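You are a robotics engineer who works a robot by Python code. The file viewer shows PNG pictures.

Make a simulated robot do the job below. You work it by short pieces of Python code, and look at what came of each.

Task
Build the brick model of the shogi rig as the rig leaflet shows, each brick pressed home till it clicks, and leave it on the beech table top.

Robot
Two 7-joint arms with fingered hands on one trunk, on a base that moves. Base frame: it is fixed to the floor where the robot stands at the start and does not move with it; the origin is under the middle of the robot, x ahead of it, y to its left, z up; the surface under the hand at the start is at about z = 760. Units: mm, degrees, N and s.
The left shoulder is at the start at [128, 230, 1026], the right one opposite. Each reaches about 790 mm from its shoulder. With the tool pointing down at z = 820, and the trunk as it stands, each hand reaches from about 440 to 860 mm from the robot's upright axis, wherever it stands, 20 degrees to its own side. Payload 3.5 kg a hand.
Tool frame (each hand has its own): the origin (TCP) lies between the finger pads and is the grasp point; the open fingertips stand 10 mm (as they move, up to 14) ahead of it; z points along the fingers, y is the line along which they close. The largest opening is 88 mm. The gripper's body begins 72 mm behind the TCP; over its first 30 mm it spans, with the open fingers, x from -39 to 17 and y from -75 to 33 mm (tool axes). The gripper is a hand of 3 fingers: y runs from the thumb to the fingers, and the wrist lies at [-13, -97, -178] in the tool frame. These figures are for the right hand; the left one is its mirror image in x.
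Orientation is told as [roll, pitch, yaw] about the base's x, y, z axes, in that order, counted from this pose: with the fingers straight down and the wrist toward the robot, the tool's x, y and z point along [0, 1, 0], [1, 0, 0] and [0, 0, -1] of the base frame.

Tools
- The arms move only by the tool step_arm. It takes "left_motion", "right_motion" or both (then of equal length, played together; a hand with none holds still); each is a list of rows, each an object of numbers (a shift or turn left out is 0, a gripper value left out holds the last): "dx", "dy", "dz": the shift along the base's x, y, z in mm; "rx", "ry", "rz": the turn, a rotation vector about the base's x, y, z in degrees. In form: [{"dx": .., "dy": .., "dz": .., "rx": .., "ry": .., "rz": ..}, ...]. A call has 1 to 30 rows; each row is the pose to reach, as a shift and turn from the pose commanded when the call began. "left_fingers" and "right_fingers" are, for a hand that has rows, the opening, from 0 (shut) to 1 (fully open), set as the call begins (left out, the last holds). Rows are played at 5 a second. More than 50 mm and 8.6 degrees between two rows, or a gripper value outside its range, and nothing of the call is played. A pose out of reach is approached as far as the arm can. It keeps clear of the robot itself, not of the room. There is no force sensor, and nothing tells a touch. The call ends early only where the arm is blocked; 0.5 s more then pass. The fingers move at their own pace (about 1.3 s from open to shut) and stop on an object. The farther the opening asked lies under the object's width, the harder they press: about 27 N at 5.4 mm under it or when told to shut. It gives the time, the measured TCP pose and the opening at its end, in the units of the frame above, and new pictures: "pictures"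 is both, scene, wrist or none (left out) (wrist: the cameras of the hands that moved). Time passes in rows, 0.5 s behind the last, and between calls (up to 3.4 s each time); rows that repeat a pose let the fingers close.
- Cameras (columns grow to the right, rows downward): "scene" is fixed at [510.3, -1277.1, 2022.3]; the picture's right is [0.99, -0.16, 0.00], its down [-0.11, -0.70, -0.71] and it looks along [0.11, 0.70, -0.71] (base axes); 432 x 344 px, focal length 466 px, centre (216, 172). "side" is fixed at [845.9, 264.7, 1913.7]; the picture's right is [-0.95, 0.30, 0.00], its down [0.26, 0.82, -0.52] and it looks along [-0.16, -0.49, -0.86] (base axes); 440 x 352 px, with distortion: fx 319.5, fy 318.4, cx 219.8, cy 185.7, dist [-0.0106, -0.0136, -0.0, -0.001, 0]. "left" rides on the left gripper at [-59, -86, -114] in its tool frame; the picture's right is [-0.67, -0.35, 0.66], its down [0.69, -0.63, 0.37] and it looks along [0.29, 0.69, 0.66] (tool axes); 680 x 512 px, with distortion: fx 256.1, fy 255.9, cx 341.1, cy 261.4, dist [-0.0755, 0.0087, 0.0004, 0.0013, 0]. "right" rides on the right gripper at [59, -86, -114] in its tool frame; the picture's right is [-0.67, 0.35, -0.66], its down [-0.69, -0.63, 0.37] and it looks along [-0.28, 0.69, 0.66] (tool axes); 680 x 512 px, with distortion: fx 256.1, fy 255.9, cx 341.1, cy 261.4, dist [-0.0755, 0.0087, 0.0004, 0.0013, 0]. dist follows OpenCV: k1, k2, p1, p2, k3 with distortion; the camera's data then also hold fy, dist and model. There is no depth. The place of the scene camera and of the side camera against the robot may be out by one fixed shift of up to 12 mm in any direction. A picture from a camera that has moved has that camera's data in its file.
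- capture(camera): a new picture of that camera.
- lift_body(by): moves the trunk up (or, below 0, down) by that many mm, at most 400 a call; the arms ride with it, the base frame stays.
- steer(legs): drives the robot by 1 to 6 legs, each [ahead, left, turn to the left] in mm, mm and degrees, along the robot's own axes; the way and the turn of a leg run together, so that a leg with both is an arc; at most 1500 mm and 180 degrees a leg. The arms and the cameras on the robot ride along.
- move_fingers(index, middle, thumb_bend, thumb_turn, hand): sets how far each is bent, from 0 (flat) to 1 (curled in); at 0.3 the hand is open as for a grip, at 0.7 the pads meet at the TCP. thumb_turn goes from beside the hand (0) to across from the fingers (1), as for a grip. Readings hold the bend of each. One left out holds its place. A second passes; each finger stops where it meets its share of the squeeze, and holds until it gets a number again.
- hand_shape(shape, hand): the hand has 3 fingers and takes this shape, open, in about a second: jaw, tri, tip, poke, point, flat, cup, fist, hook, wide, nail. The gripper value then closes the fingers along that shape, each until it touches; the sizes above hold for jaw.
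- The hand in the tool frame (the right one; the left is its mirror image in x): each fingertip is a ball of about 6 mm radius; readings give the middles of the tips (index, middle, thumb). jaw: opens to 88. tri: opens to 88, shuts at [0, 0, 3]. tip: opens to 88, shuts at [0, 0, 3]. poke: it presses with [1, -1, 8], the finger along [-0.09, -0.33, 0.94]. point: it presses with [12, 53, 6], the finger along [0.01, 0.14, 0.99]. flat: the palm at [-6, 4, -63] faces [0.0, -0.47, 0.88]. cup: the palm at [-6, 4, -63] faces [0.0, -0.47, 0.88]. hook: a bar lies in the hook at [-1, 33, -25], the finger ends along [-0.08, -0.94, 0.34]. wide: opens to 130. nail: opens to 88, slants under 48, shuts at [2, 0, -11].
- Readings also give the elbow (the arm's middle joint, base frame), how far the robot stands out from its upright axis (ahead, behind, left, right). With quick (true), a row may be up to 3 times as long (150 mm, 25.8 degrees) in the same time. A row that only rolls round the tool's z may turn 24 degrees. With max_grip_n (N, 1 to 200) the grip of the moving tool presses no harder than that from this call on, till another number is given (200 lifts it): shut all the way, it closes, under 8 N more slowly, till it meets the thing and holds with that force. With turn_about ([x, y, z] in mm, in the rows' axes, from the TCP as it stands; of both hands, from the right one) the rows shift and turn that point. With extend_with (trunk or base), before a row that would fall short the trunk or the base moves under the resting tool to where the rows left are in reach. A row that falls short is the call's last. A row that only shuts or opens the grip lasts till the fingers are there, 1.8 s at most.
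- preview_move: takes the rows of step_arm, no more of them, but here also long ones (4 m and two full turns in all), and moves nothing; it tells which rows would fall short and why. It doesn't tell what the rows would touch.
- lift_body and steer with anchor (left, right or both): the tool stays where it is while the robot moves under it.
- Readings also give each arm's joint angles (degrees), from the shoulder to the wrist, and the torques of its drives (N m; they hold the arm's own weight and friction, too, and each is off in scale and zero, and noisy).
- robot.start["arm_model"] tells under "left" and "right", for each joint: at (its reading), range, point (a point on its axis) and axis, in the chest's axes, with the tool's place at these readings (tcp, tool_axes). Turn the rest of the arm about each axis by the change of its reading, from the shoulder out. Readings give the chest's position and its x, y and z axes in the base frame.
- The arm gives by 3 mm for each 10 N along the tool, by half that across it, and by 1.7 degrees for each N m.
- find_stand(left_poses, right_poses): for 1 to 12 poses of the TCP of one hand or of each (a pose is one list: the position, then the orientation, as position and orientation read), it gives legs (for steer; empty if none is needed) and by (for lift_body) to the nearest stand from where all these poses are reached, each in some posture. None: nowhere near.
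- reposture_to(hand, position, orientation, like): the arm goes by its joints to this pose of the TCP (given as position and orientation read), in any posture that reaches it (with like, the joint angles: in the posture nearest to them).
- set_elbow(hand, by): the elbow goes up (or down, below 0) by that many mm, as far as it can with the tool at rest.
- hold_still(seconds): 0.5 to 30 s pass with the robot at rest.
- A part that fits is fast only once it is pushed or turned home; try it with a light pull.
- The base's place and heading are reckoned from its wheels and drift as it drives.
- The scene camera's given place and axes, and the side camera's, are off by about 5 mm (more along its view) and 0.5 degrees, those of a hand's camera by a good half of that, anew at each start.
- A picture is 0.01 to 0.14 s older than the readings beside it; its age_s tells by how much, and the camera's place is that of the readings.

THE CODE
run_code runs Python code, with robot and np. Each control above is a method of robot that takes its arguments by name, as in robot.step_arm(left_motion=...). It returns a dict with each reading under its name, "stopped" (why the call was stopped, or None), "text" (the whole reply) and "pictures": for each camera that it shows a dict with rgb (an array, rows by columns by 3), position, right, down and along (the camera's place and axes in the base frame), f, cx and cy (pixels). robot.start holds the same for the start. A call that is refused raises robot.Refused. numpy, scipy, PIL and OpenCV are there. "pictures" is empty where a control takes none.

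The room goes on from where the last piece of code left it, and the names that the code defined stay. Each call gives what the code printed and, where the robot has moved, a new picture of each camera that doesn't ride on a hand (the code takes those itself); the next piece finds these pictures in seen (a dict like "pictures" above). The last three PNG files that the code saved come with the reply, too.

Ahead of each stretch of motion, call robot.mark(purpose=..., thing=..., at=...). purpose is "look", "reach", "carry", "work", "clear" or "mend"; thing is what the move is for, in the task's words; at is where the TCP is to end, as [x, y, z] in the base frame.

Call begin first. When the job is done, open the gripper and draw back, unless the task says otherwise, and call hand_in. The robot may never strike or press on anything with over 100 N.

Request:
begin()

```text
The code runs in /workdir/runs/start0.
t: 0.0
left_position: [450.4, 33.3, 1021.1]
left_orientation: [0.0, 0.1, 0.0]
left_grip_width: 87.5
left_shape: jaw
left_bend: [0.3, 0.3, 0.3, 0.97]
left_fingertips: [[-5.1, 49.0, 1.8], [9.2, 50.1, 3.0], [0.0, -49.0, 0.7]]
left_joint angles: [142.9, 57.3, -80.6, 121.6, 125.9, -106.6, 129.7]
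left_joint torques: [9.66, 1.93, 4.84, -3.08, -0.38, -0.16, -0.01]
left_elbow: [345.2, 335.4, 1209.7]
right_position: [405.2, -286.3, 1083.1]
right_orientation: [0.0, 0.1, 0.0]
right_grip_width: 87.4
right_shape: jaw
right_bend: [0.3, 0.3, 0.3, 0.97]
right_fingertips: [[5.6, 49.4, 1.9], [-9.4, 50.8, 3.3], [0.2, -50.0, 0.6]]
right_joint angles: [58.8, 138.3, -3.4, 124.8, 147.3, -79.5, 62.9]
right_joint torques: [3.25, 5.78, 5.04, -4.7, -0.19, 0.14, 0.08]
right_elbow: [68.0, -455.0, 1205.8]
trunk travel left (down, up): [-100.0, 355.0]
robot x, y, heading: [1.0, 3.5, -0.1]
stands out: [516.0, 241.0, 390.0, 532.0]
chest position: [71.2, -1.0, 1008.1]
chest axes: [[0.9451, 0.0003, -0.3269], [0.0, 1.0, 0.0008], [0.3269, -0.0008, 0.9451]]
at 0 s; pictures: scene, side
```

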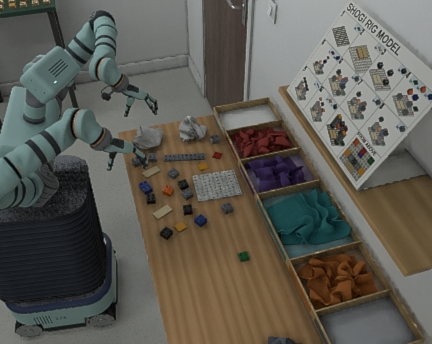

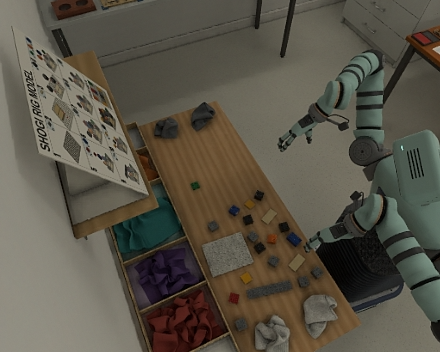

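```python
from PIL import Image
import cv2, json
print(robot.start.keys())
P={}
for c in ['scene','side','left','right']:
    r=robot.capture(camera=c)
    p=r['pictures'][c]; P[c]=p
    print(c,{k:v for k,v in p.items() if k!='rgb'})
Image.fromarray(P['left']['rgb']).resize((1360,1024),Image.LANCZOS).save('l.png')
Image.fromarray(P['right']['rgb']).resize((1360,1024),Image.LANCZOS).save('r.png')
Image.fromarray(P['scene']['rgb']).resize((432*3,344*3),Image.LANCZOS).save('s.png')
print(robot.start['arm_model'])
```

```text
dict_keys(['stopped', 'text', 't', 'left_position', 'left_orientation', 'left_grip_width', 'left_shape', 'left_bend', 'left_fingertips', 'left_joint angles', 'left_joint torques', 'left_elbow', 'right_position', 'right_orientation', 'right_grip_width', 'right_shape', 'right_bend', 'right_fingertips', 'right_joint angles', 'right_joint torques', 'right_elbow', 'trunk travel left (down, up)', 'robot x, y, heading', 'stands out', 'chest position', 'chest axes', 'pictures', 'arm_model'])
scene {'position': array([  510.3, -1277.1,  2022.3]), 'right': array([ 0.9868, -0.1621,  0.    ]), 'down': array([-0.1149, -0.6995, -0.7054]), 'along': array([ 0.1144,  0.696 , -0.7088]), 'f': 466.1, 'cx': 216.0, 'cy': 172.0, 'age_s': 0.025}
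side {'position': array([ 845.9,  264.7, 1913.7]), 'right': array([-0.9536,  0.301 ,  0.    ]), 'down': array([ 0.2575,  0.8158, -0.5179]), 'along': array([-0.1559, -0.4939, -0.8554]), 'f': 319.5, 'cx': 219.8, 'cy': 185.7, 'fy': 318.4, 'dist': array([-0.0106, -0.0136, -0.    , -0.001 ,  0.    ]), 'model': 'radial', 'age_s': 0.039}
left {'position': array([ 366.1,  -25.5, 1135.2]), 'right': array([-0.3495, -0.6698, -0.6552]), 'down': array([-0.6294,  0.6858, -0.3654]), 'along': array([ 0.6942,  0.2847, -0.6612]), 'f': 256.1, 'cx': 341.1, 'cy': 261.4, 'fy': 255.9, 'dist': array([-0.0755,  0.0087,  0.0004,  0.0013,  0.    ]), 'model': 'radial', 'age_s': 0.028}
right {'position': array([ 320.3, -226.5, 1197.1]), 'right': array([ 0.3509, -0.6709,  0.6534]), 'down': array([-0.6295, -0.6855, -0.3657]), 'along': array([ 0.6932, -0.283 , -0.6629]), 'f': 256.1, 'cx': 341.1, 'cy': 261.4, 'fy': 255.9, 'dist': array([-0.0755,  0.0087,  0.0004,  0.0013,  0.    ]), 'model': 'radial', 'age_s': 0.039}
{'left': {'at': [142.86, 57.29, -80.58, 121.64, 125.91, -106.64, 129.69], 'range': [[-66.0, 170.0], [-23.0, 147.0], [-147.0, 147.0], [2.0, 144.0], [-164.0, 164.0], [-164.0, 164.0], [-172.0, 172.0]], 'point': [[36.2, 173.8, 0.2], [48.1, 230.7, 34.4], [89.6, 270.0, 104.3], [193.7, 335.9, 277.8], [206.4, 242.0, 292.9], [201.2, 48.7, 273.0], [246.9, 48.6, 242.4]], 'axis': [[0.0008, -0.9556, -0.2948], [-0.7992, -0.1778, 0.5742], [-0.4593, -0.4356, -0.7742], [0.8519, 0.031, -0.5228], [0.0267, 0.9944, 0.1023], [-0.7862, 0.5525, -0.2769], [-0.8314, 0.0008, 0.5557]], 'slides': [False, False, False, False, False, False, False], 'tcp': [351.3, 35.8, 137.1], 'tool_axes': [[0.0, 1.0, -0.0015], [0.9441, 0.0005, 0.3295], [0.3295, -0.0014, -0.9441]]}, 'right': {'at': [58.82, 138.32, -3.42, 124.83, 147.3, -79.53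, 62.94], 'range': [[-66.0, 170.0], [-23.0, 147.0], [-147.0, 147.0], [2.0, 144.0], [-164.0, 164.0], [-164.0, 164.0], [-172.0, 172.0]], 'point': [[36.1, -172.2, 0.5], [53.1, -236.7, 9.8], [13.0, -303.4, 55.6], [-64.5, -452.8, 185.8], [-0.8, -412.0, 244.7], [137.5, -295.6, 316.2], [183.2, -295.6, 285.6]], 'axis': [[-0.0013, -0.9551, 0.2963], [-0.5149, -0.2533, -0.819], [-0.4442, -0.7382, 0.5077], [-0.7011, 0.6392, 0.3159], [0.7115, 0.5986, 0.368], [0.8452, -0.3923, 0.3629], [0.8308, 0.0002, -0.5565]], 'slides': [False, False, False, False, False, False, False], 'tcp': [287.4, -283.0, 180.1], 'tool_axes': [[-0.0013, 1.0, -0.0016], [0.9445, 0.0017, 0.3286], [0.3286, -0.0011, -0.9445]]}}
at 0 s; pictures: l.png, r.png, s.png
```

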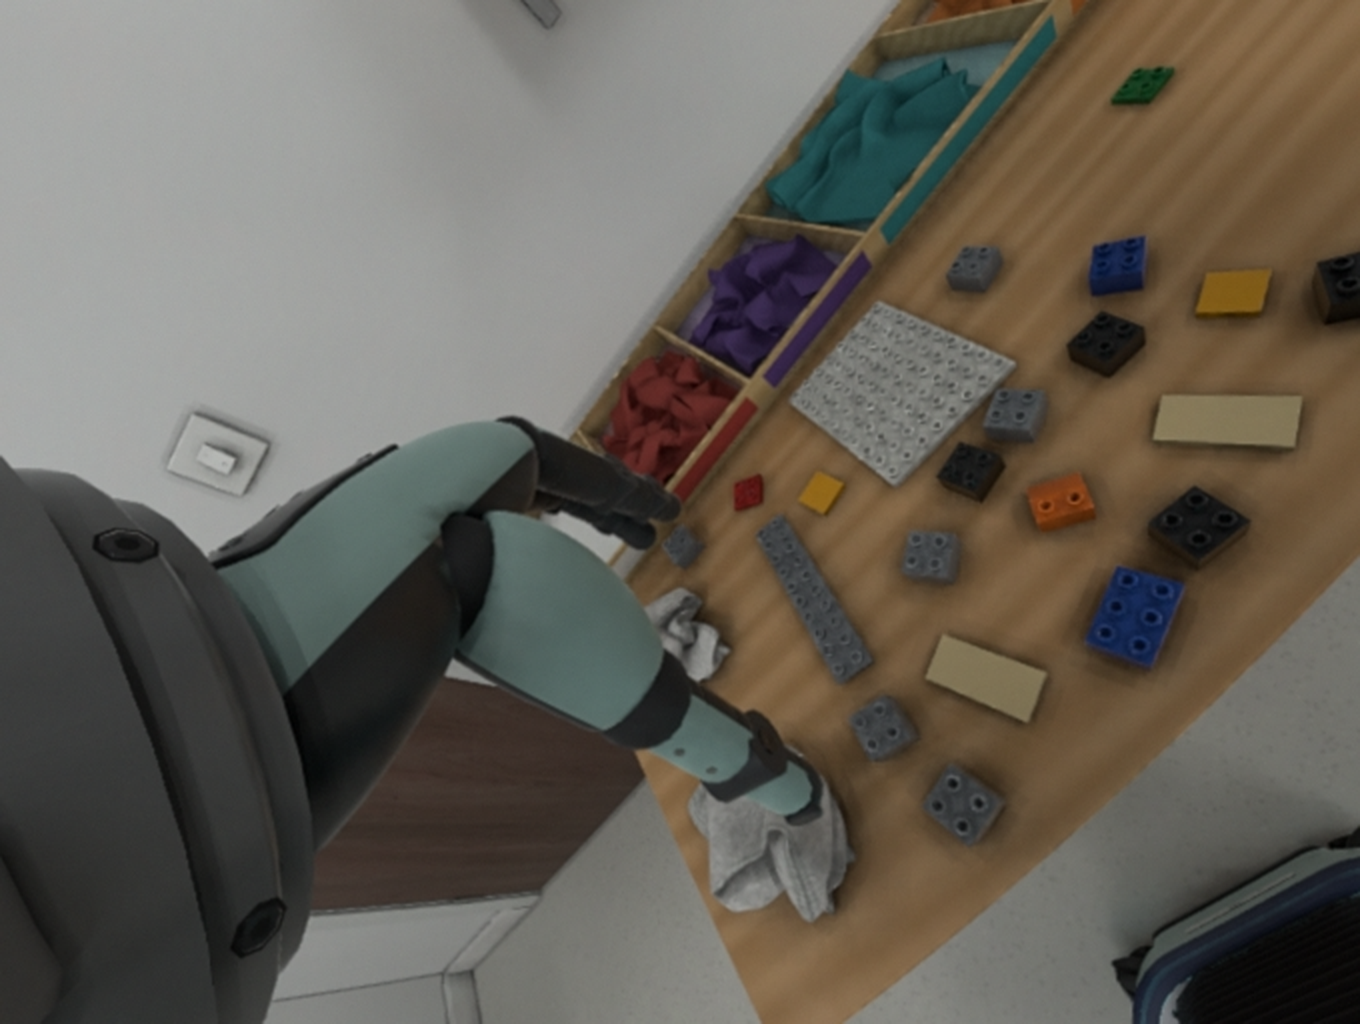

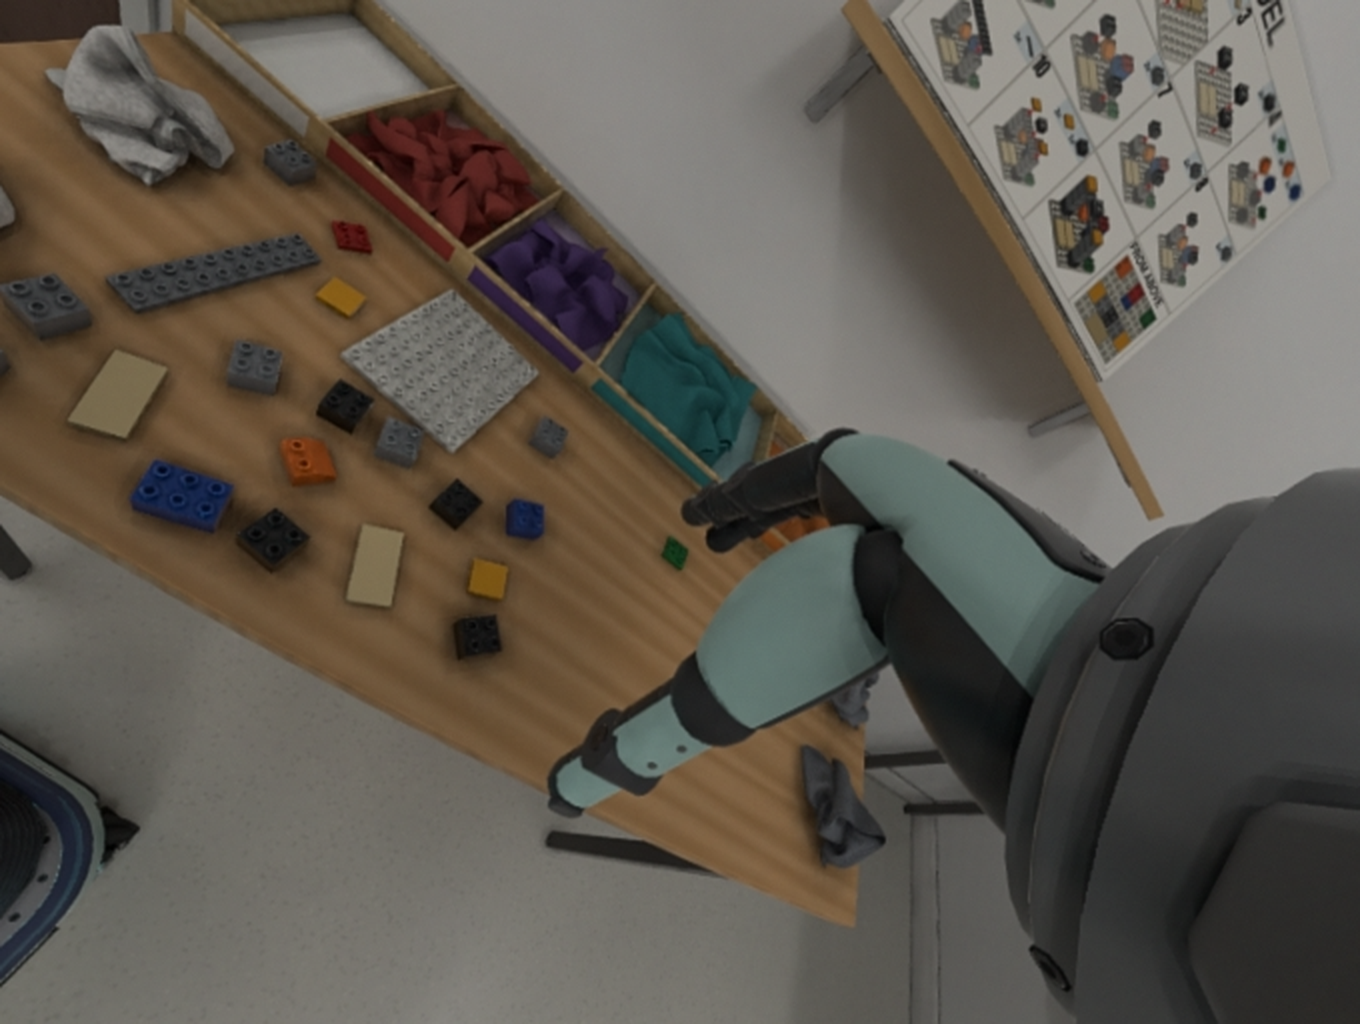

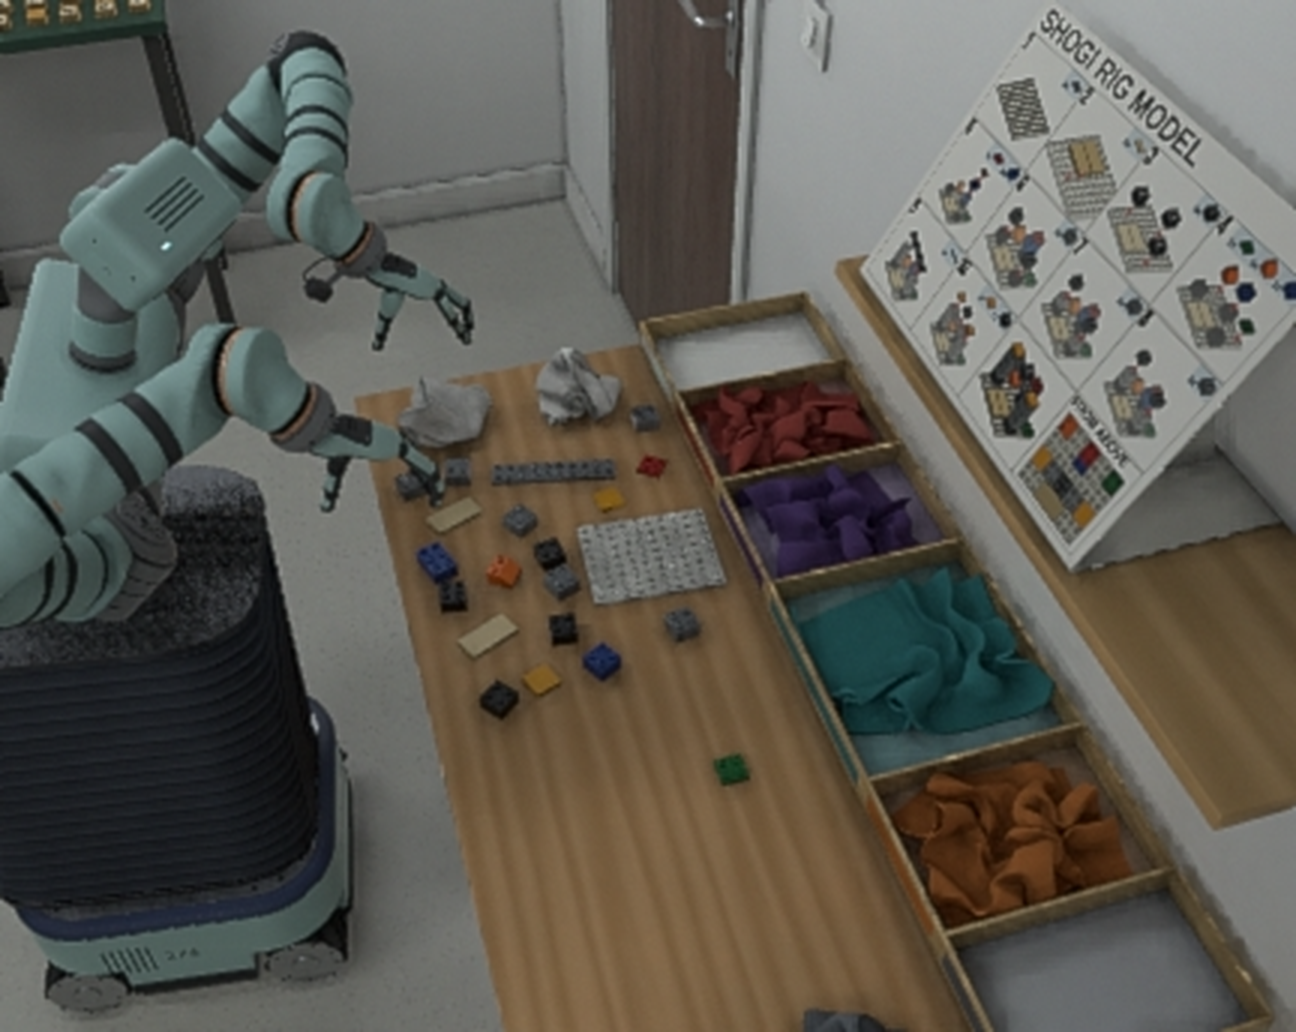

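```python
import numpy as np
from scipy.spatial.transform import Rotation as Rot
def K_of(p):
    return np.array([[p['f'],0,p['cx']],[0,p.get('fy',p['f']),p['cy']],[0,0,1.]]), np.array(p.get('dist',np.zeros(5)),float)
def Rc(p): return np.array([p['right'],p['down'],p['along']],float)
def ray(p,uv):
    K,d=K_of(p)
    uv=np.array(uv,float).reshape(-1,1,2)
    n=cv2.undistortPointsIter(uv,K,d,None,None,(cv2.TERM_CRITERIA_COUNT|cv2.TERM_CRITERIA_EPS,100,1e-9)).reshape(-1,2)
    v=np.c_[n,np.ones(len(n))]@Rc(p)
    return v/np.linalg.norm(v,axis=1,keepdims=True)
def onz(p,uv,z):
    v=ray(p,uv); o=np.array(p['position'],float)
    return o+v*((z-o[2])/v[:,2:3])
def proj(p,X):
    K,d=K_of(p); X=np.array(X,float).reshape(-1,3)
    c=(X-p['position'])@Rc(p).T
    x=c[:,0]/c[:,2]; y=c[:,1]/c[:,2]; r2=x*x+y*y
    k=1+d[0]*r2+d[1]*r2*r2+d[4]*r2**3
    xd=x*k+2*d[2]*x*y+d[3]*(r2+2*x*x); yd=y*k+d[2]*(r2+2*y*y)+2*d[3]*x*y
    return np.c_[K[0,0]*xd+K[0,2],K[1,1]*yd+K[1,2]]
def tri(obs):
    A=np.zeros((3,3));b=np.zeros(3)
    for p,uv in obs:
        v=ray(p,uv)[0];M=np.eye(3)-np.outer(v,v);A+=M;b+=M@p['position']
    X=np.linalg.solve(A,b)
    return X,[np.round(proj(p,X)[0]-uv,1) for p,uv in obs]
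def crop(p,box,s,name):
    im=Image.fromarray(p['rgb']).crop(box); im=im.resize((int(im.width*s),int(im.height*s)),Image.LANCZOS); im.save(name)
crop(P['side'],(0,0,440,352),3,'sd.png')
crop(P['scene'],(280,0,432,200),6,'s.png')
np.set_printoptions(precision=2,suppress=True,linewidth=150)
```

```text
at 0 s; pictures: sd.png, s.png
```

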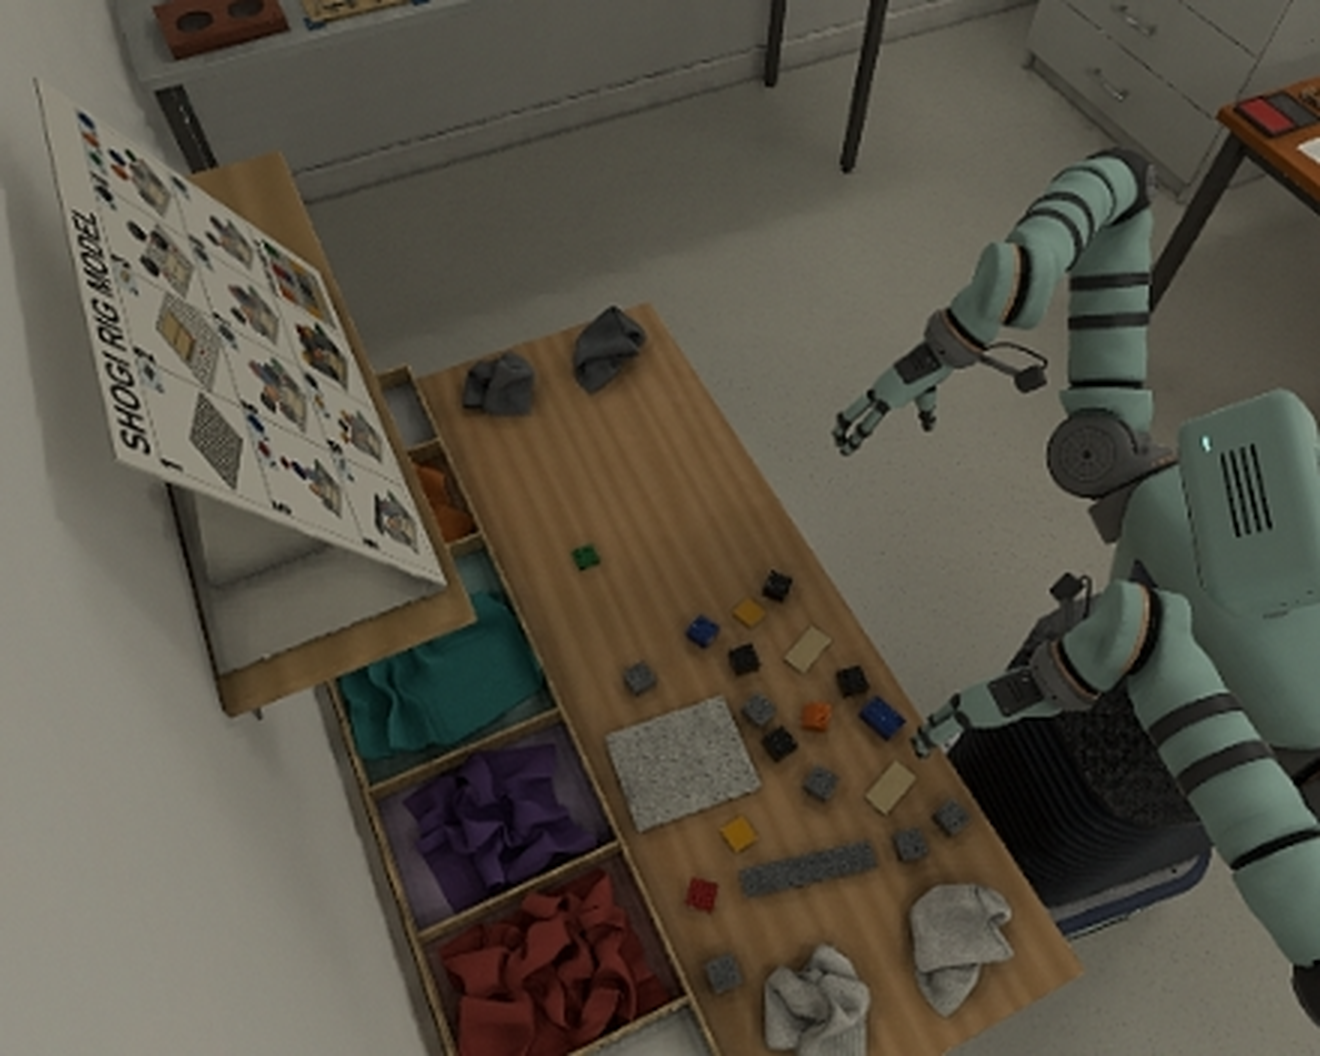

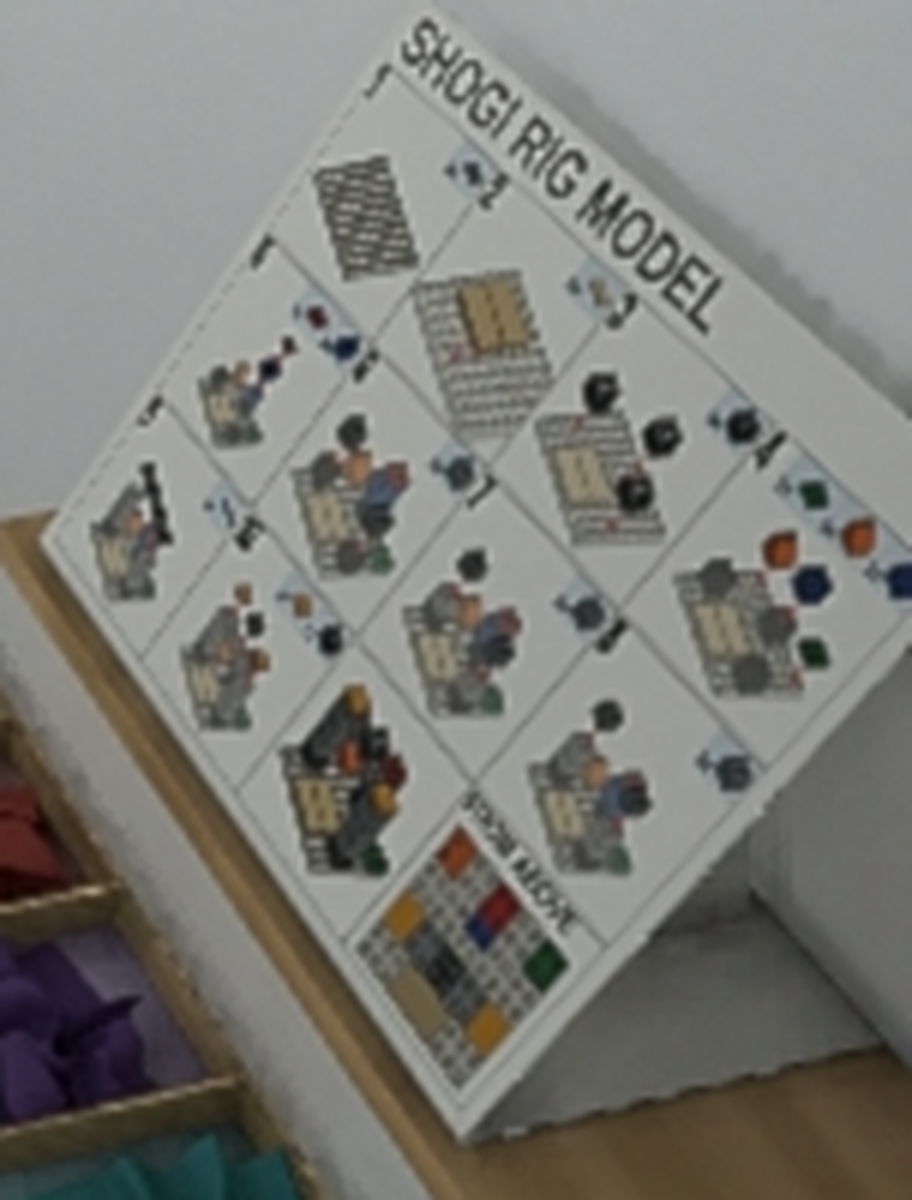

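```python
S,D=P['scene'],P['side']
def sc(u,v): return np.array([280+u/6-0.5,v/6-0.5])
def sd(u,v): return np.array([u/3-0.5,v/3-0.5])
def hc(u,v): return np.array([u/2-0.5,v/2-0.5])
print('TL',tri([(S,sc(420,0)),(D,sd(117,461))]))
print('BL',tri([(S,sc(42,542)),(D,sd(443,583))]))
print('BR',tri([(S,sc(462,1140)),(D,sd(322,272)),(P['right'],hc(1101,379))]))
print('TR',tri([(D,sd(37,80)),(P['right'],hc(1333,177))]))
for n,a,b,c,d in [('green',(731,769),(585,557),(1143,85),(675,553)),('yellow',(609,499),(739,833),(822,493),(341,298)),('tan',(488,636),(808,648),(1228,420),(376,565))]:
    print(n,tri([(S,sd(*a)),(D,sd(*b)),(P['left'],hc(*c)),(P['right'],hc(*d))]), tri([(P['left'],hc(*c)),(P['right'],hc(*d))]))
```

```text
TL (array([1050.35, -154.27, 1467.33]), [array([-1.2,  0.6]), array([-2.3, -0.5])])
BL (array([ 902.36, -173.96, 1211.01]), [array([-0.6,  0.1]), array([-0.8, -0. ])])
BR (array([ 958.26, -585.99, 1205.45]), [array([-2.1, -0.2]), array([-1.9,  1.6]), array([2.7, 1.5])])
TR (array([1102.71, -562.48, 1468.1 ]), [array([-0.1,  1. ]), array([1.7, 0. ])])
green (array([ 736.11, -430.82,  759.47]), [array([-0.7,  0.4]), array([0.5, 1. ]), array([-2.4,  1.5]), array([2.9, 0.8])]) (array([ 717.13, -415.69,  775.86]), [array([0.5, 0.4]), array([ 0.3, -0.3])])
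yellow (array([662.01,   1.69, 761.04]), [array([-1.4,  0.4]), array([0.8, 1.6]), array([-1. , -1.7]), array([3.6, 1.2])]) (array([651.04,   1.69, 769.87]), [array([-0.1, -0.1]), array([-0.1,  0.1])])
tan (array([ 490.09, -203.06,  763.18]), [array([-1.4,  0.1]), array([0.8, 0.9]), array([-5.5, -1.2]), array([4.1, 1.7])]) (array([ 481.13, -197.69,  778.22]), [array([-0.7, -0.6]), array([-0.6,  0.4])])
at 0 s; pictures: none, as the robot has not moved
```

```python
R0=np.array([[0,1,0],[1,0,0],[0,0,-1.]]).T
def Rtool(o): return Rot.from_euler('xyz',o,degrees=True).as_matrix()@R0
def ori(R): return Rot.from_matrix(R@R0.T).as_euler('xyz',degrees=True)
st=robot.start
CAM={}
for h in ['left','right']:
    Rt=Rtool(st[h+'_orientation']); 
    CAM[h]=(Rt.T@(P[h]['position']-np.array(st[h+'_position'])), Rc(P[h])@Rt)
    print(h,CAM[h])
def camat(h,pos,R):
    p=dict(P[h]); p.pop('rgb'); t,M=CAM[h]
    p['position']=np.array(pos)+R@t; A=M@R.T; p['right'],p['down'],p['along']=A
    return p
poly=np.array([(682,505),(800,450),(840,428),(880,435),(960,462),(1110,560),(1230,500),(1360,465),(1360,1024),(1065,1024),(1010,850),(885,660),(700,760),(570,815),(548,785),(600,715),(675,680),(705,625),(770,560),(710,550)],np.float32)/2
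TL,BL,BR,TR=map(np.array,[(1050.,-154,1467),(902.,-174,1211),(958.,-586,1205),(1103.,-562,1468)])
ex=(BR-BL+TR-TL)/2; ey=(TL-BL+TR-BR)/2; nrm=np.cross(ex,ey); nrm/=np.linalg.norm(nrm); print(nrm)
G=np.array([BL+a*ex+b*ey for a in np.linspace(0.03,0.97,7) for b in np.linspace(0.02,0.87,5)])
handpts=np.array([[5,55,8],[-9,56,9],[0,-56,8],[0,65,-40],[0,35,-100],[59,-86,-114]])
def cost(x,w=1):
    pos=x[:3];R=Rtool(x[3:]);c=camat('right',pos,R)
    dep=(G-c['position'])@c['along']
    if dep.min()<30: return 1e3-dep.min()
    uv=proj(c,G)
    pen=np.sum(np.maximum(0,np.r_[12-uv[:,0],uv[:,0]-668,12-uv[:,1],uv[:,1]-500]))
    pen+=sum(max(0,cv2.pointPolygonTest(poly,(float(u),float(v)),True)+8) for u,v in uv)
    a=proj(c,G+ex/np.linalg.norm(ex))-uv;b=proj(c,G+ey/np.linalg.norm(ey))-uv
    res=np.array([np.linalg.svd(np.c_[i,j])[1][1] for i,j in zip(a,b)])
    cl=((pos+handpts@R.T-BL)@nrm).min()
    return -res.mean()-res.min()+0.02*pen+0.05*max(0,60-cl)+w*1e-4*np.sum(x[3:]**2)*0.3+0.004*max(0,np.linalg.norm(pos-[128,-230,1300])-730)
from scipy.optimize import minimize
rs=[]
rng=np.random.default_rng(0)
for i in range(10):
    x0=np.r_[np.array([800,-400,1300])+rng.normal(0,50,3),rng.normal(0,25,3)]
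    r=minimize(cost,x0,method='Powell',options=dict(maxfev=2500)); rs.append((r.fun,r.x))
for f,x in sorted(rs,key=lambda a:a[0]): print(round(f,2),x)
```

```text
left (array([ -58.8 ,  -84.5 , -113.95]), array([[-0.67, -0.35,  0.66],
       [ 0.69, -0.63,  0.37],
       [ 0.28,  0.7 ,  0.66]]))
right (array([  59.8 ,  -85.1 , -113.85]), array([[-0.67,  0.35, -0.65],
       [-0.69, -0.63,  0.37],
       [-0.28,  0.69,  0.66]]))
[-0.86 -0.12  0.5 ]
-1.08 [ 631.   -272.09 1160.64   32.52  -16.08    3.58]
-1.08 [ 741.09 -511.29 1510.19  -12.61  -16.53    7.32]
-1.05 [ 784.57 -340.53 1599.17  -43.22  -19.69   55.63]
-0.99 [ 821.15 -299.81 1605.99  -35.39  -10.77   53.46]
-0.79 [ 242.34 -372.99 1242.7    13.57    5.37   21.27]
-0.78 [ 600.8  -621.4  1681.48  -46.53  -30.01   37.85]
-0.69 [ 401.77 -408.4  1441.1   -13.62    4.94    5.47]
-0.69 [ 484.95 -352.44 1569.19  -45.21  -34.14    1.01]
-0.67 [ 338.74 -738.56 1473.62    8.48  -29.54  -16.54]
-0.52 [-191.37 -179.84 1179.86   12.74   -0.28   23.31]
at 0 s; pictures: none, as the robot has not moved
```

```python
from scipy.optimize import differential_evolution
import time
t0=time.time()
for bounds in [[(650,950),(-600,-150),(1150,1500),(-50,50),(-70,20),(-60,60)],[(650,950),(-600,-150),(1150,1400),(-30,30),(-50,20),(-30,30)]]:
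    r=differential_evolution(cost,bounds,maxiter=80,popsize=12,seed=1,tol=1e-4,polish=False)
    x=r.x;c=camat('right',x[:3],Rtool(x[3:]))
    print(r.fun,x,time.time()-t0,c['position'],proj(c,[TL,TR,BR,BL]))
    print(robot.find_stand(right_poses=[list(map(float,x))])['text'])
```

```text
-1.5202167308681556 [ 779.85 -537.95 1263.16   43.86   -5.44  -20.14] 14.8322274684906 [ 677.01 -538.34 1378.06] [[ -0.48 -17.79]
 [365.15  -7.56]
 [373.54 237.69]
 [ 33.46 248.71]]
legs: [[225.0, -225.0, 0.0]]
by: 100.0
-1.395091475809871 [ 785.31 -544.47 1350.23   29.96  -11.02  -18.1 ] 25.977667093276978 [ 681.  -515.7 1460.1] [[ 25.07 -25.5 ]
 [375.43  84.91]
 [336.26 293.7 ]
 [  1.48 243.53]]
legs: [[150.0, -225.0, 0.0], [0.0, 0.0, 15.0]]
by: 300.0
at 0 s; pictures: scene, side
```

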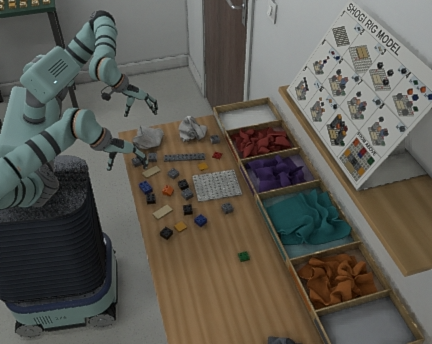

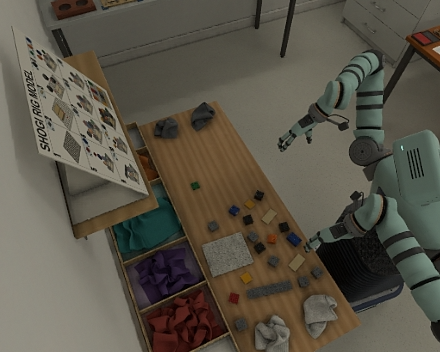

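```python
AM=robot.start['arm_model']
def rotm(a,th):
    a=np.asarray(a);a=a/np.linalg.norm(a);Kx=np.array([[0,-a[2],a[1]],[a[2],0,-a[0]],[-a[1],a[0],0]])
    return np.eye(3)+np.sin(th)*Kx+(1-np.cos(th))*Kx@Kx
def fk(h,q,cp=None,ca=None,allpts=False):
    m=AM[h]; R=np.eye(3);t=np.zeros(3);pts=[]
    for i in range(7):
        p=np.array(m['point'][i]); pts.append(R@p+t)
        Ri=rotm(m['axis'][i],np.radians(q[i]-m['at'][i])); ti=p-Ri@p
        t=R@ti+t;R=R@Ri
    pos=R@np.array(m['tcp'])+t; Rt=R@np.array(m['tool_axes']).T
    cp=np.array(st['chest position'] if cp is None else cp); C=np.array(st['chest axes'] if ca is None else ca).T
    if allpts: return cp+C@pos,C@Rt,cp+np.array(pts)@C.T
    return cp+C@pos,C@Rt
print(fk('right',AM['right']['at'],allpts=True))
print(fk('left',AM['left']['at'],allpts=True))
def reachviol(pos,R,h='right',dz=0):
    w=pos+R@np.array([-13 if h=='right' else 13,-97,-178]); return np.linalg.norm(w-np.array([128,-230 if h=='right' else 230,1026+dz])),w
print(reachviol(np.array(st['right_position']),R0))
for tgt in [([700,-400,1250],[0,-30,0]),([750,-400,1250],[0,-30,0]),([800,-400,1250],[0,-30,0]),([800,-400,1300],[0,-45,0]),([850,-400,1300],[0,-45,0])]:
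    d=np.array(tgt[0])-st['right_position']; rv=Rot.from_matrix(Rtool(tgt[1])@R0.T).as_rotvec(degrees=True)
    r=robot.preview_move(right_motion=[dict(dx=d[0],dy=d[1],dz=d[2],rx=rv[0],ry=rv[1],rz=rv[2])])
    print(tgt,reachviol(np.array(tgt[0]),Rtool(tgt[1])),r['text'])
```

```text
(array([ 401.7 , -284.06, 1084.14]), array([[-0.,  1.,  0.],
       [ 1.,  0., -0.],
       [-0.,  0., -1.]]), array([[ 105.48, -173.19,  996.63],
       [ 124.59, -237.69,  999.81],
       [ 101.66, -304.44, 1056.16],
       [  70.98, -453.97, 1204.42],
       [ 150.44, -413.2 , 1239.3 ],
       [ 304.52, -296.81, 1261.76],
       [ 337.7 , -296.77, 1217.9 ]]))
(array([ 448.03,   34.8 , 1022.86]), array([[-0.,  1.,  0.],
       [ 1.,  0., -0.],
       [-0.,  0., -1.]]), array([[ 105.48,  172.81,  996.59],
       [ 127.9 ,  229.69, 1025.07],
       [ 189.98,  268.94, 1077.6 ],
       [ 345.08,  334.74, 1207.6 ],
       [ 362.02,  240.83, 1217.64],
       [ 350.6 ,   47.54, 1200.38],
       [ 383.79,   47.48, 1156.52]]))
(np.float64(304.2146281821437), array([ 308.2, -299.3, 1261.1]))
([700, -400, 1250], [0, -30, 0]) (np.float64(548.9601285997325), array([ 527.  , -413.  , 1355.65])) right hand would fall short: row 1 (row 1: joint 2 at its end (1 is at the shoulder); short by 12.0 mm and 1.0 degrees; another posture of the arm reaches the last pose; with extend_with the robot looks for a place from which the rows are in reach)
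right fingertips at the last pose, as now bent (base frame): [[742.0, -393.0, 1273.0], [744.0, -407.0, 1273.0], [656.0, -398.0, 1225.0]]
([750, -400, 1250], [0, -30, 0]) (np.float64(586.3077488619144), array([ 577.  , -413.  , 1355.65])) right hand would fall short: row 1 (row 1: joint 2 at its end (1 is at the shoulder); short by 69.0 mm and 6.0 degrees; another posture of the arm reaches the last pose; with extend_with the robot looks for a place from which the rows are in reach)
right fingertips at the last pose, as now bent (base frame): [[792.0, -393.0, 1273.0], [794.0, -407.0, 1273.0], [706.0, -398.0, 1225.0]]
([800, -400, 1250], [0, -30, 0]) (np.float64(625.4249195217733), array([ 627.  , -413.  , 1355.65])) right hand would fall short: row 1 (row 1: joint 2 at its end (1 is at the shoulder); short by 127.0 mm and 9.0 degrees; no clear posture reaches the last pose from here; it does with the base 100.0 mm ahead and 0.0 to the left; with extend_with the robot looks for a place from which the rows are in reach)
right fingertips at the last pose, as now bent (base frame): [[842.0, -393.0, 1273.0], [844.0, -407.0, 1273.0], [756.0, -398.0, 1225.0]]
([800, -400, 1300], [0, -45, 0]) (np.float64(609.329458894579), array([ 605.55, -413.  , 1357.28])) right hand would fall short: row 1 (row 1: joint 2 at its end (1 is at the shoulder); short by 111.0 mm and 11.0 degrees; no clear posture reaches the last pose from here; it does with the base 100.0 mm ahead and 0.0 to the left; with extend_with the robot looks for a place from which the rows are in reach)
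right fingertips at the last pose, as now bent (base frame): [[835.0, -393.0, 1334.0], [836.0, -407.0, 1334.0], [764.0, -398.0, 1265.0]]
([850, -400, 1300], [0, -45, 0]) (np.float64(649.2587719808878), array([ 655.55, -413.  , 1357.28])) right hand would fall short: row 1 (row 1: joint 2 at its end (1 is at the shoulder); short by 168.0 mm and 15.0 degrees; no clear posture reaches the last pose from here; it does with the base 100.0 mm ahead and 0.0 to the left and the trunk moved by 150.0; with extend_with the robot looks for a place from which the rows are in reach)
right fingertips at the last pose, as now bent (base frame): [[885.0, -393.0, 1334.0], [886.0, -407.0, 1334.0], [814.0, -398.0, 1265.0]]
at 0 s; pictures: scene, side
```

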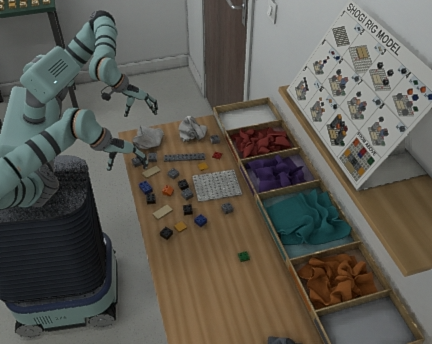

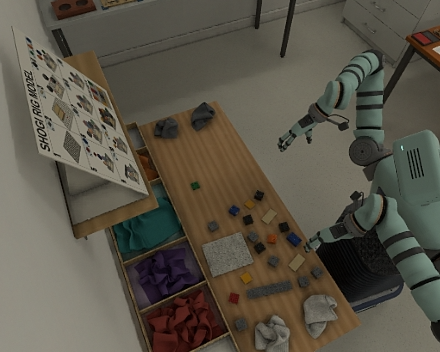

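```python
from scipy.optimize import least_squares
def viewcost(pos,R,h='right',G=G):
    c=camat(h,pos,R)
    dep=(G-c['position'])@c['along']
    if dep.min()<30: return 1e2-dep.min()
    n=(G-c['position'])@Rc(c).T; rr=np.hypot(n[:,0],n[:,1])/n[:,2]
    if rr.max()>2.2: return 20+rr.max()
    uv=proj(c,G)
    pen=np.sum(np.maximum(0,np.r_[8-uv[:,0],uv[:,0]-672,8-uv[:,1],uv[:,1]-504]))
    uu=uv.copy()
    if h=='left': uu[:,0]=682-uu[:,0]
    pen+=sum(max(0,cv2.pointPolygonTest(poly,(float(u),float(v)),True)+5) for u,v in uu)
    a=proj(c,G+ex/np.linalg.norm(ex))-uv;b=proj(c,G+ey/np.linalg.norm(ey))-uv
    res=np.linalg.svd(np.stack([a,b],2),compute_uv=False)[:,1]
    cl=((pos+handpts@R.T-BL)@nrm).min()
    return -res.mean()-res.min()+0.02*pen+0.05*max(0,60-cl)
def jc(q,h='right',off=np.zeros(3)):
    pos,R=fk(h,q); pos=pos+off
    return viewcost(pos,R,h)+2e-5*np.sum(Rot.from_matrix(R@R0.T).as_rotvec(degrees=True)**2)
bnds=[(a+5,b-5) for a,b in AM['right']['range']]
t0=time.time()
for off in [np.zeros(3),np.array([100,0,0])]:
    r=differential_evolution(jc,bnds,args=('right',off),maxiter=200,popsize=10,seed=2,tol=1e-4,polish=False)
    pos,R=fk('right',r.x);pos=pos+off;c=camat('right',pos,R)
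    print(r.fun,r.x,pos,ori(R),c['position'],proj(c,[TL,TR,BR,BL]),time.time()-t0)
```

```text
-1.4953637855351354 [132.37  55.97 -92.15  16.52 -72.18  58.12 -96.87] [ 812.19 -373.67 1246.66] [ 91.34  36.61 -50.72] [ 701.33 -420.13 1343.29] [[-24.55 392.01]
 [ 57.95  -6.83]
 [348.58  71.98]
 [258.72 443.92]] 12.35811734199524
-1.2245709813216394 [ 17.61 138.95  12.37  94.53 -72.6   25.87 -37.13] [ 737.17 -321.92 1224.13] [ 95.65  36.96 -48.58] [ 622.   -371.55 1313.89] [[ 12.66 319.81]
 [ 70.49  -6.96]
 [310.1   39.96]
 [241.94 364.82]] 24.33264708518982
at 0 s; pictures: none, as the robot has not moved
```

```python
CMD={h:(np.array(st[h+'_position'],float),Rtool(st[h+'_orientation'])) for h in ['left','right']}
def row(h,pos,R):
    d=np.array(pos)-CMD[h][0]; rv=Rot.from_matrix(R@CMD[h][1].T).as_rotvec(degrees=True)
    return dict(dx=float(d[0]),dy=float(d[1]),dz=float(d[2]),rx=float(rv[0]),ry=float(rv[1]),rz=float(rv[2]))
def cc(x,lim,G=G):
    R=Rtool(x[3:]);d,w=reachviol(x[:3],R)
    return viewcost(x[:3],R,'right',G)+0.02*max(0,d-lim)+2e-5*np.sum(x[3:]**2)
for lim in [540,580]:
  for b in [[(600,950),(-600,-150),(1050,1500),(-70,70),(-80,30),(-70,70)]]:
    r=differential_evolution(cc,b,args=(lim,),maxiter=150,popsize=12,seed=1,tol=1e-4,polish=False)
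    x=r.x;c=camat('right',x[:3],Rtool(x[3:]))
    print(r.fun,x,c['position'],proj(c,[TL,TR,BR,BL]))
    print(robot.preview_move(right_motion=[row('right',x[:3],Rtool(x[3:]))])['text'])
```

```text
-1.4129151305405758 [ 702.79 -187.86 1229.9    49.64   -7.1    -9.29] [ 597.15 -219.24 1337.77] [[358.42 -12.18]
 [684.22 -22.72]
 [675.32 216.08]
 [359.17 210.06]]
right hand would fall short: row 1 (row 1: joint 2 at its end (1 is at the shoulder); short by 56.0 mm and 8.0 degrees; another posture of the arm reaches the last pose; with extend_with the robot looks for a place from which the rows are in reach)
right fingertips at the last pose, as now bent (base frame): [[750.0, -189.0, 1239.0], [751.0, -197.0, 1228.0], [653.0, -177.0, 1224.0]]
-1.5021838607313618 [ 728.95 -210.46 1238.26   49.46   -6.59   -8.95] [ 624.49 -242.25 1347.16] [[339.05 -12.41]
 [686.31 -25.77]
 [672.68 229.21]
 [338.6  222.57]]
right hand would fall short: row 1 (row 1: joint 2 at its end (1 is at the shoulder); short by 85.0 mm and 11.0 degrees; another posture of the arm reaches the last pose; with extend_with the robot looks for a place from which the rows are in reach)
right fingertips at the last pose, as now bent (base frame): [[776.0, -211.0, 1247.0], [777.0, -220.0, 1236.0], [679.0, -200.0, 1232.0]]
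at 0 s; pictures: scene, side
```

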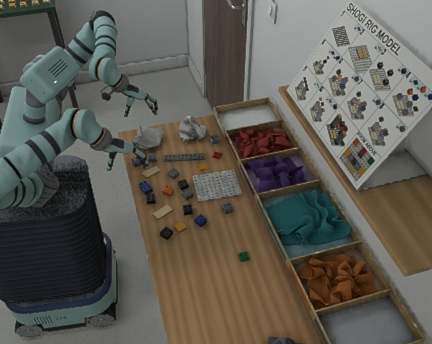

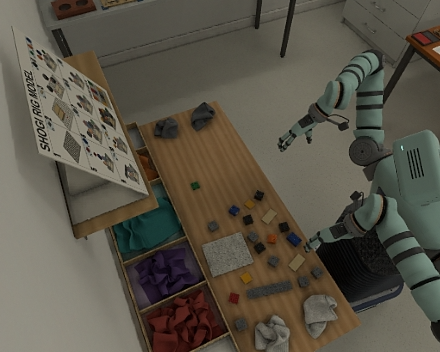

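```python
def ik(h,pos,R,q0,cp=None,ca=None,margin=3,wreg=0.002):
    lo=np.array([a+margin for a,b in AM[h]['range']]);hi=np.array([b-margin for a,b in AM[h]['range']])
    q0=np.clip(np.array(q0,float),lo+1e-3,hi-1e-3)
    def f(q):
        p,Rq=fk(h,q,cp,ca); return np.r_[p-pos,3*Rot.from_matrix(Rq@R.T).as_rotvec(degrees=True),wreg*(q-q0)]
    r=least_squares(f,q0,bounds=(lo,hi),max_nfev=60)
    return r.x,np.linalg.norm(r.fun[:6])
def sols(h,pos,R,n=30):
    out=[];rg=np.array(AM[h]['range'])
    for i in range(n):
        q,e=ik(h,np.array(pos,float),R,rng.uniform(rg[:,0],rg[:,1]))
        if e<0.5: out.append((np.min(np.r_[q-rg[:,0],rg[:,1]-q]),q,fk(h,q,allpts=True)[2][3]))
    return sorted(out,key=lambda a:-a[0])
for pos,o in [([690,-100,800],[0,0,0]),([690,-100,800],[0,0,90]),([480,-200,780],[0,0,30]),([728,-210,1238],[49,-7,-9])]:
    print(pos,o)
    for m,q,e in sols('right',pos,Rtool(o))[:8]: print('  ',round(m),q.round(),e.round())
```

```text
[690, -100, 800] [0, 0, 0]
   61 [100.  47. -76.  83.  79. -78.  88.] [ 416. -337. 1006.]
   56 [  79.   33.  -38.   82.   65. -102.   79.] [ 401. -310.  896.]
   39 [ 119.   46. -107.   83. -125.   58. -119.] [ 415. -311. 1085.]
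   31 [ 111.   48.  -95.   83. -133.   66. -126.] [ 416. -326. 1055.]
   30 [ 124.   44. -117.   83. -118.   51. -115.] [ 413. -296. 1107.]
   23 [ 128.   42. -124.   82. -112.   45. -112.] [ 411. -281. 1123.]
   21 [ 102.   47.  -81.   83. -143.   76. -134.] [ 416. -336. 1017.]
   20 [ 130.   40. -127.   82.   92.  -43.   92.] [ 409. -274. 1129.]
[690, -100, 800] [0, 0, 90]
   36 [ 111.   36. -107.   38.  -45.   79.   76.] [ 431. -272. 1032.]
   36 [  95.   33.  -52.   38. -105.   96.   81.] [ 427. -279.  970.]
   36 [  93.   31.  -43.   38. -114.   99.   80.] [ 427. -275.  961.]
   36 [  92.   30.  -40.   38.  124. -101.  -38.] [ 426. -273.  957.]
   36 [  92.   29.  -37.   38.  122. -102.  -37.] [ 426. -270.  954.]
   36 [  90.   26.  -24.   38.  113. -108.  -35.] [ 425. -260.  943.]
   35 [  88.   20.   -4.   37.   98. -118.  -33.] [ 423. -240.  930.]
   34 [ 94.  32. -47.  38. 130. -98. -40.] [ 427. -277.  965.]
[480, -200, 780] [0, 0, 30]
   11 [  35.   37.   -2.  133.   87. -122.   54.] [ 237. -401.  770.]
   11 [  35.   25.    4.  133.   89. -136.   53.] [ 237. -349.  741.]
   11 [  35.   24.    5.  133.   89. -138.   53.] [ 237. -341.  738.]
   11 [  36.   45.   -6.  133.   86. -113.   55.] [ 239. -430.  795.]
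   11 [ 43.  68. -23. 133.  81. -86.  58.] [ 248. -494.  897.]
   11 [-44. 136.  46. 127.  60. -32.  77.] [ 273. -449. 1130.]
   11 [  37.   11.   11.  133.   93. -153.   54.] [ 239. -279.  722.]
   10 [ 60.  83. -47. 134.  76. -67.  63.] [ 260. -508.  983.]
[728, -210, 1238] [49, -7, -9]
   38 [127.  57. -53.  40. 123. -82.  63.] [ 374. -352. 1154.]
   38 [ 125.   27.   46.   40.   43. -116.   58.] [ 411. -247. 1132.]
   38 [121.  51. -26.  40. 104. -93.  67.] [ 391. -335. 1133.]
   37 [120.  50. -23.  39. 102. -94.  67.] [ 393. -333. 1132.]
   37 [ 133.   22.   74.   40.   12. -113.   46.] [ 400. -220. 1158.]
   24 [145.  22. 108.  40.  90. 101. 148.] [ 375. -211. 1199.]
   22 [136.  22.  82.  40. 111. 110. 150.] [ 394. -215. 1168.]
   16 [129.  24.  61.  40. 131. 115. 156.] [ 406. -231. 1144.]
at 0 s; pictures: none, as the robot has not moved
```

```python
def grid(a0,a1,b0,b1): return np.array([BL+a*ex+b*ey for a in np.linspace(a0,a1,4) for b in np.linspace(b0,b1,4)])
for nm,g in [('left',grid(0.02,0.52,0.02,0.87)),('right',grid(0.48,0.98,0.02,0.87)),('top',grid(0.25,0.98,0.55,0.87)),('bottom',grid(0.02,0.98,0.02,0.58))]:
    r=differential_evolution(cc,[(600,950),(-600,-100),(1050,1500),(-70,70),(-80,30),(-70,70)],args=(585,g),maxiter=150,popsize=12,seed=1,tol=1e-4,polish=False)
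    x=r.x;c=camat('right',x[:3],Rtool(x[3:]))
    print(nm,r.fun,x,c['position'],proj(c,[TL,TR,BR,BL]).round().tolist())
    print([ (round(m),q.round().tolist()) for m,q,e in sols('right',x[:3],Rtool(x[3:]),10)[:2]])
```

```text
left -1.7561870497095275 [ 795.27 -321.29 1234.96   70.     12.35  -42.42] [ 690.56 -342.82 1346.09] [[-22.0, 114.0], [306.0, -109.0], [471.0, 102.0], [192.0, 341.0]]
[(23, [140.0, 56.0, -118.0, 25.0, -48.0, 57.0, -130.0]), (22, [122.0, 51.0, -25.0, 24.0, 83.0, -77.0, 92.0])]
right -1.573410784748584 [ 728.56 -238.64 1240.43   49.36   -6.35   -6.64] [ 625.92 -274.44 1349.81] [[328.0, -10.0], [684.0, -29.0], [664.0, 234.0], [323.0, 222.0]]
[(23, [130.0, 54.0, -51.0, 25.0, 128.0, -88.0, 53.0]), (23, [126.0, 50.0, -26.0, 25.0, 107.0, -95.0, 56.0])]
top -1.0219920360199128 [ 695.37 -471.85 1460.89  -52.    -59.62   14.65] [ 602.56 -365.33 1399.09] [[106.0, -105.0], [209.0, 231.0], [30.0, 365.0], [-6057073847114.0, -3582922787654.0]]
[(23, [143.0, 39.0, 50.0, 25.0, -35.0, -43.0, -25.0]), (23, [143.0, 57.0, -47.0, 25.0, 38.0, -47.0, 6.0])]
bottom -1.7877426398905565 [ 768.   -259.88 1181.35   50.09   -6.04  -10.86] [ 663.37 -289.66 1290.65] [[271.0, -85.0], [703.0, -147.0], [676.0, 185.0], [275.0, 187.0]]
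[(23, [138.0, 34.0, 123.0, 25.0, -44.0, -88.0, 25.0]), (23, [120.0, 37.0, 38.0, 25.0, 47.0, -100.0, 47.0])]
at 0 s; pictures: none, as the robot has not moved
```

```python
from PIL import ImageDraw
def topview(p,x0,x1,y0,y1,z,s,gridstep=50,interp=cv2.INTER_CUBIC,gain=1.0):
    # up = +x, left = +y
    H=int((x1-x0)*s);W=int((y1-y0)*s)
    X=x1-(np.arange(H)+0.5)/s;Y=y1-(np.arange(W)+0.5)/s
    XX,YY=np.meshgrid(X,Y,indexing='ij')
    pts=np.c_[XX.ravel(),YY.ravel(),np.full(XX.size,z)]
    uv=proj(p,pts)
    c=(pts-p['position'])@Rc(p).T
    bad=(c[:,2]<=1)|(np.hypot(c[:,0],c[:,1])>2.3*c[:,2]); uv[bad]=-100
    uv=uv.astype(np.float32).reshape(H,W,2)
    im=cv2.remap(p['rgb'],uv[...,0],uv[...,1],interp)
    if gain!=1: im=(255*(im/255.)**(1/gain)).astype(np.uint8)
    im=Image.fromarray(im)
    if gridstep:
        d=ImageDraw.Draw(im)
        for x in np.arange(np.ceil(x0/gridstep)*gridstep,x1,gridstep):
            d.line([(0,(x1-x)*s),(8,(x1-x)*s)],fill=(0,255,255));d.text((10,(x1-x)*s-5),str(int(x)),fill=(0,255,255))
            for y in np.arange(np.ceil(y0/gridstep)*gridstep,y1,gridstep):
                u,v=(y1-y)*s,(x1-x)*s; d.line([(u-2,v),(u+2,v)],fill=(0,255,255));d.line([(u,v-2),(u,v+2)],fill=(0,255,255))
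        for y in np.arange(np.ceil(y0/gridstep)*gridstep,y1,gridstep):
            d.text(((y1-y)*s-10,2),str(int(y)),fill=(0,255,255))
    return im
topview(P['left'],330,880,-500,300,765,1.8).save('a.png')
topview(P['right'],330,880,-500,300,765,1.8).save('b.png')
topview(P['side'],330,880,-500,300,765,1.8).save('c.png')
print(onz(S,[sd(305,985),sd(350,900),sd(350,760)],0),onz(S,[sd(350,890),sd(350,770)],60))
```

```text
[[ 152.5  -202.26    0.  ]
 [ 222.37  -67.49    0.  ]
 [ 225.89  205.7    -0.  ]] [[231.14 -85.83  60.  ]
 [234.07 141.29  60.  ]]
at 0 s; pictures: a.png, b.png, c.png
```

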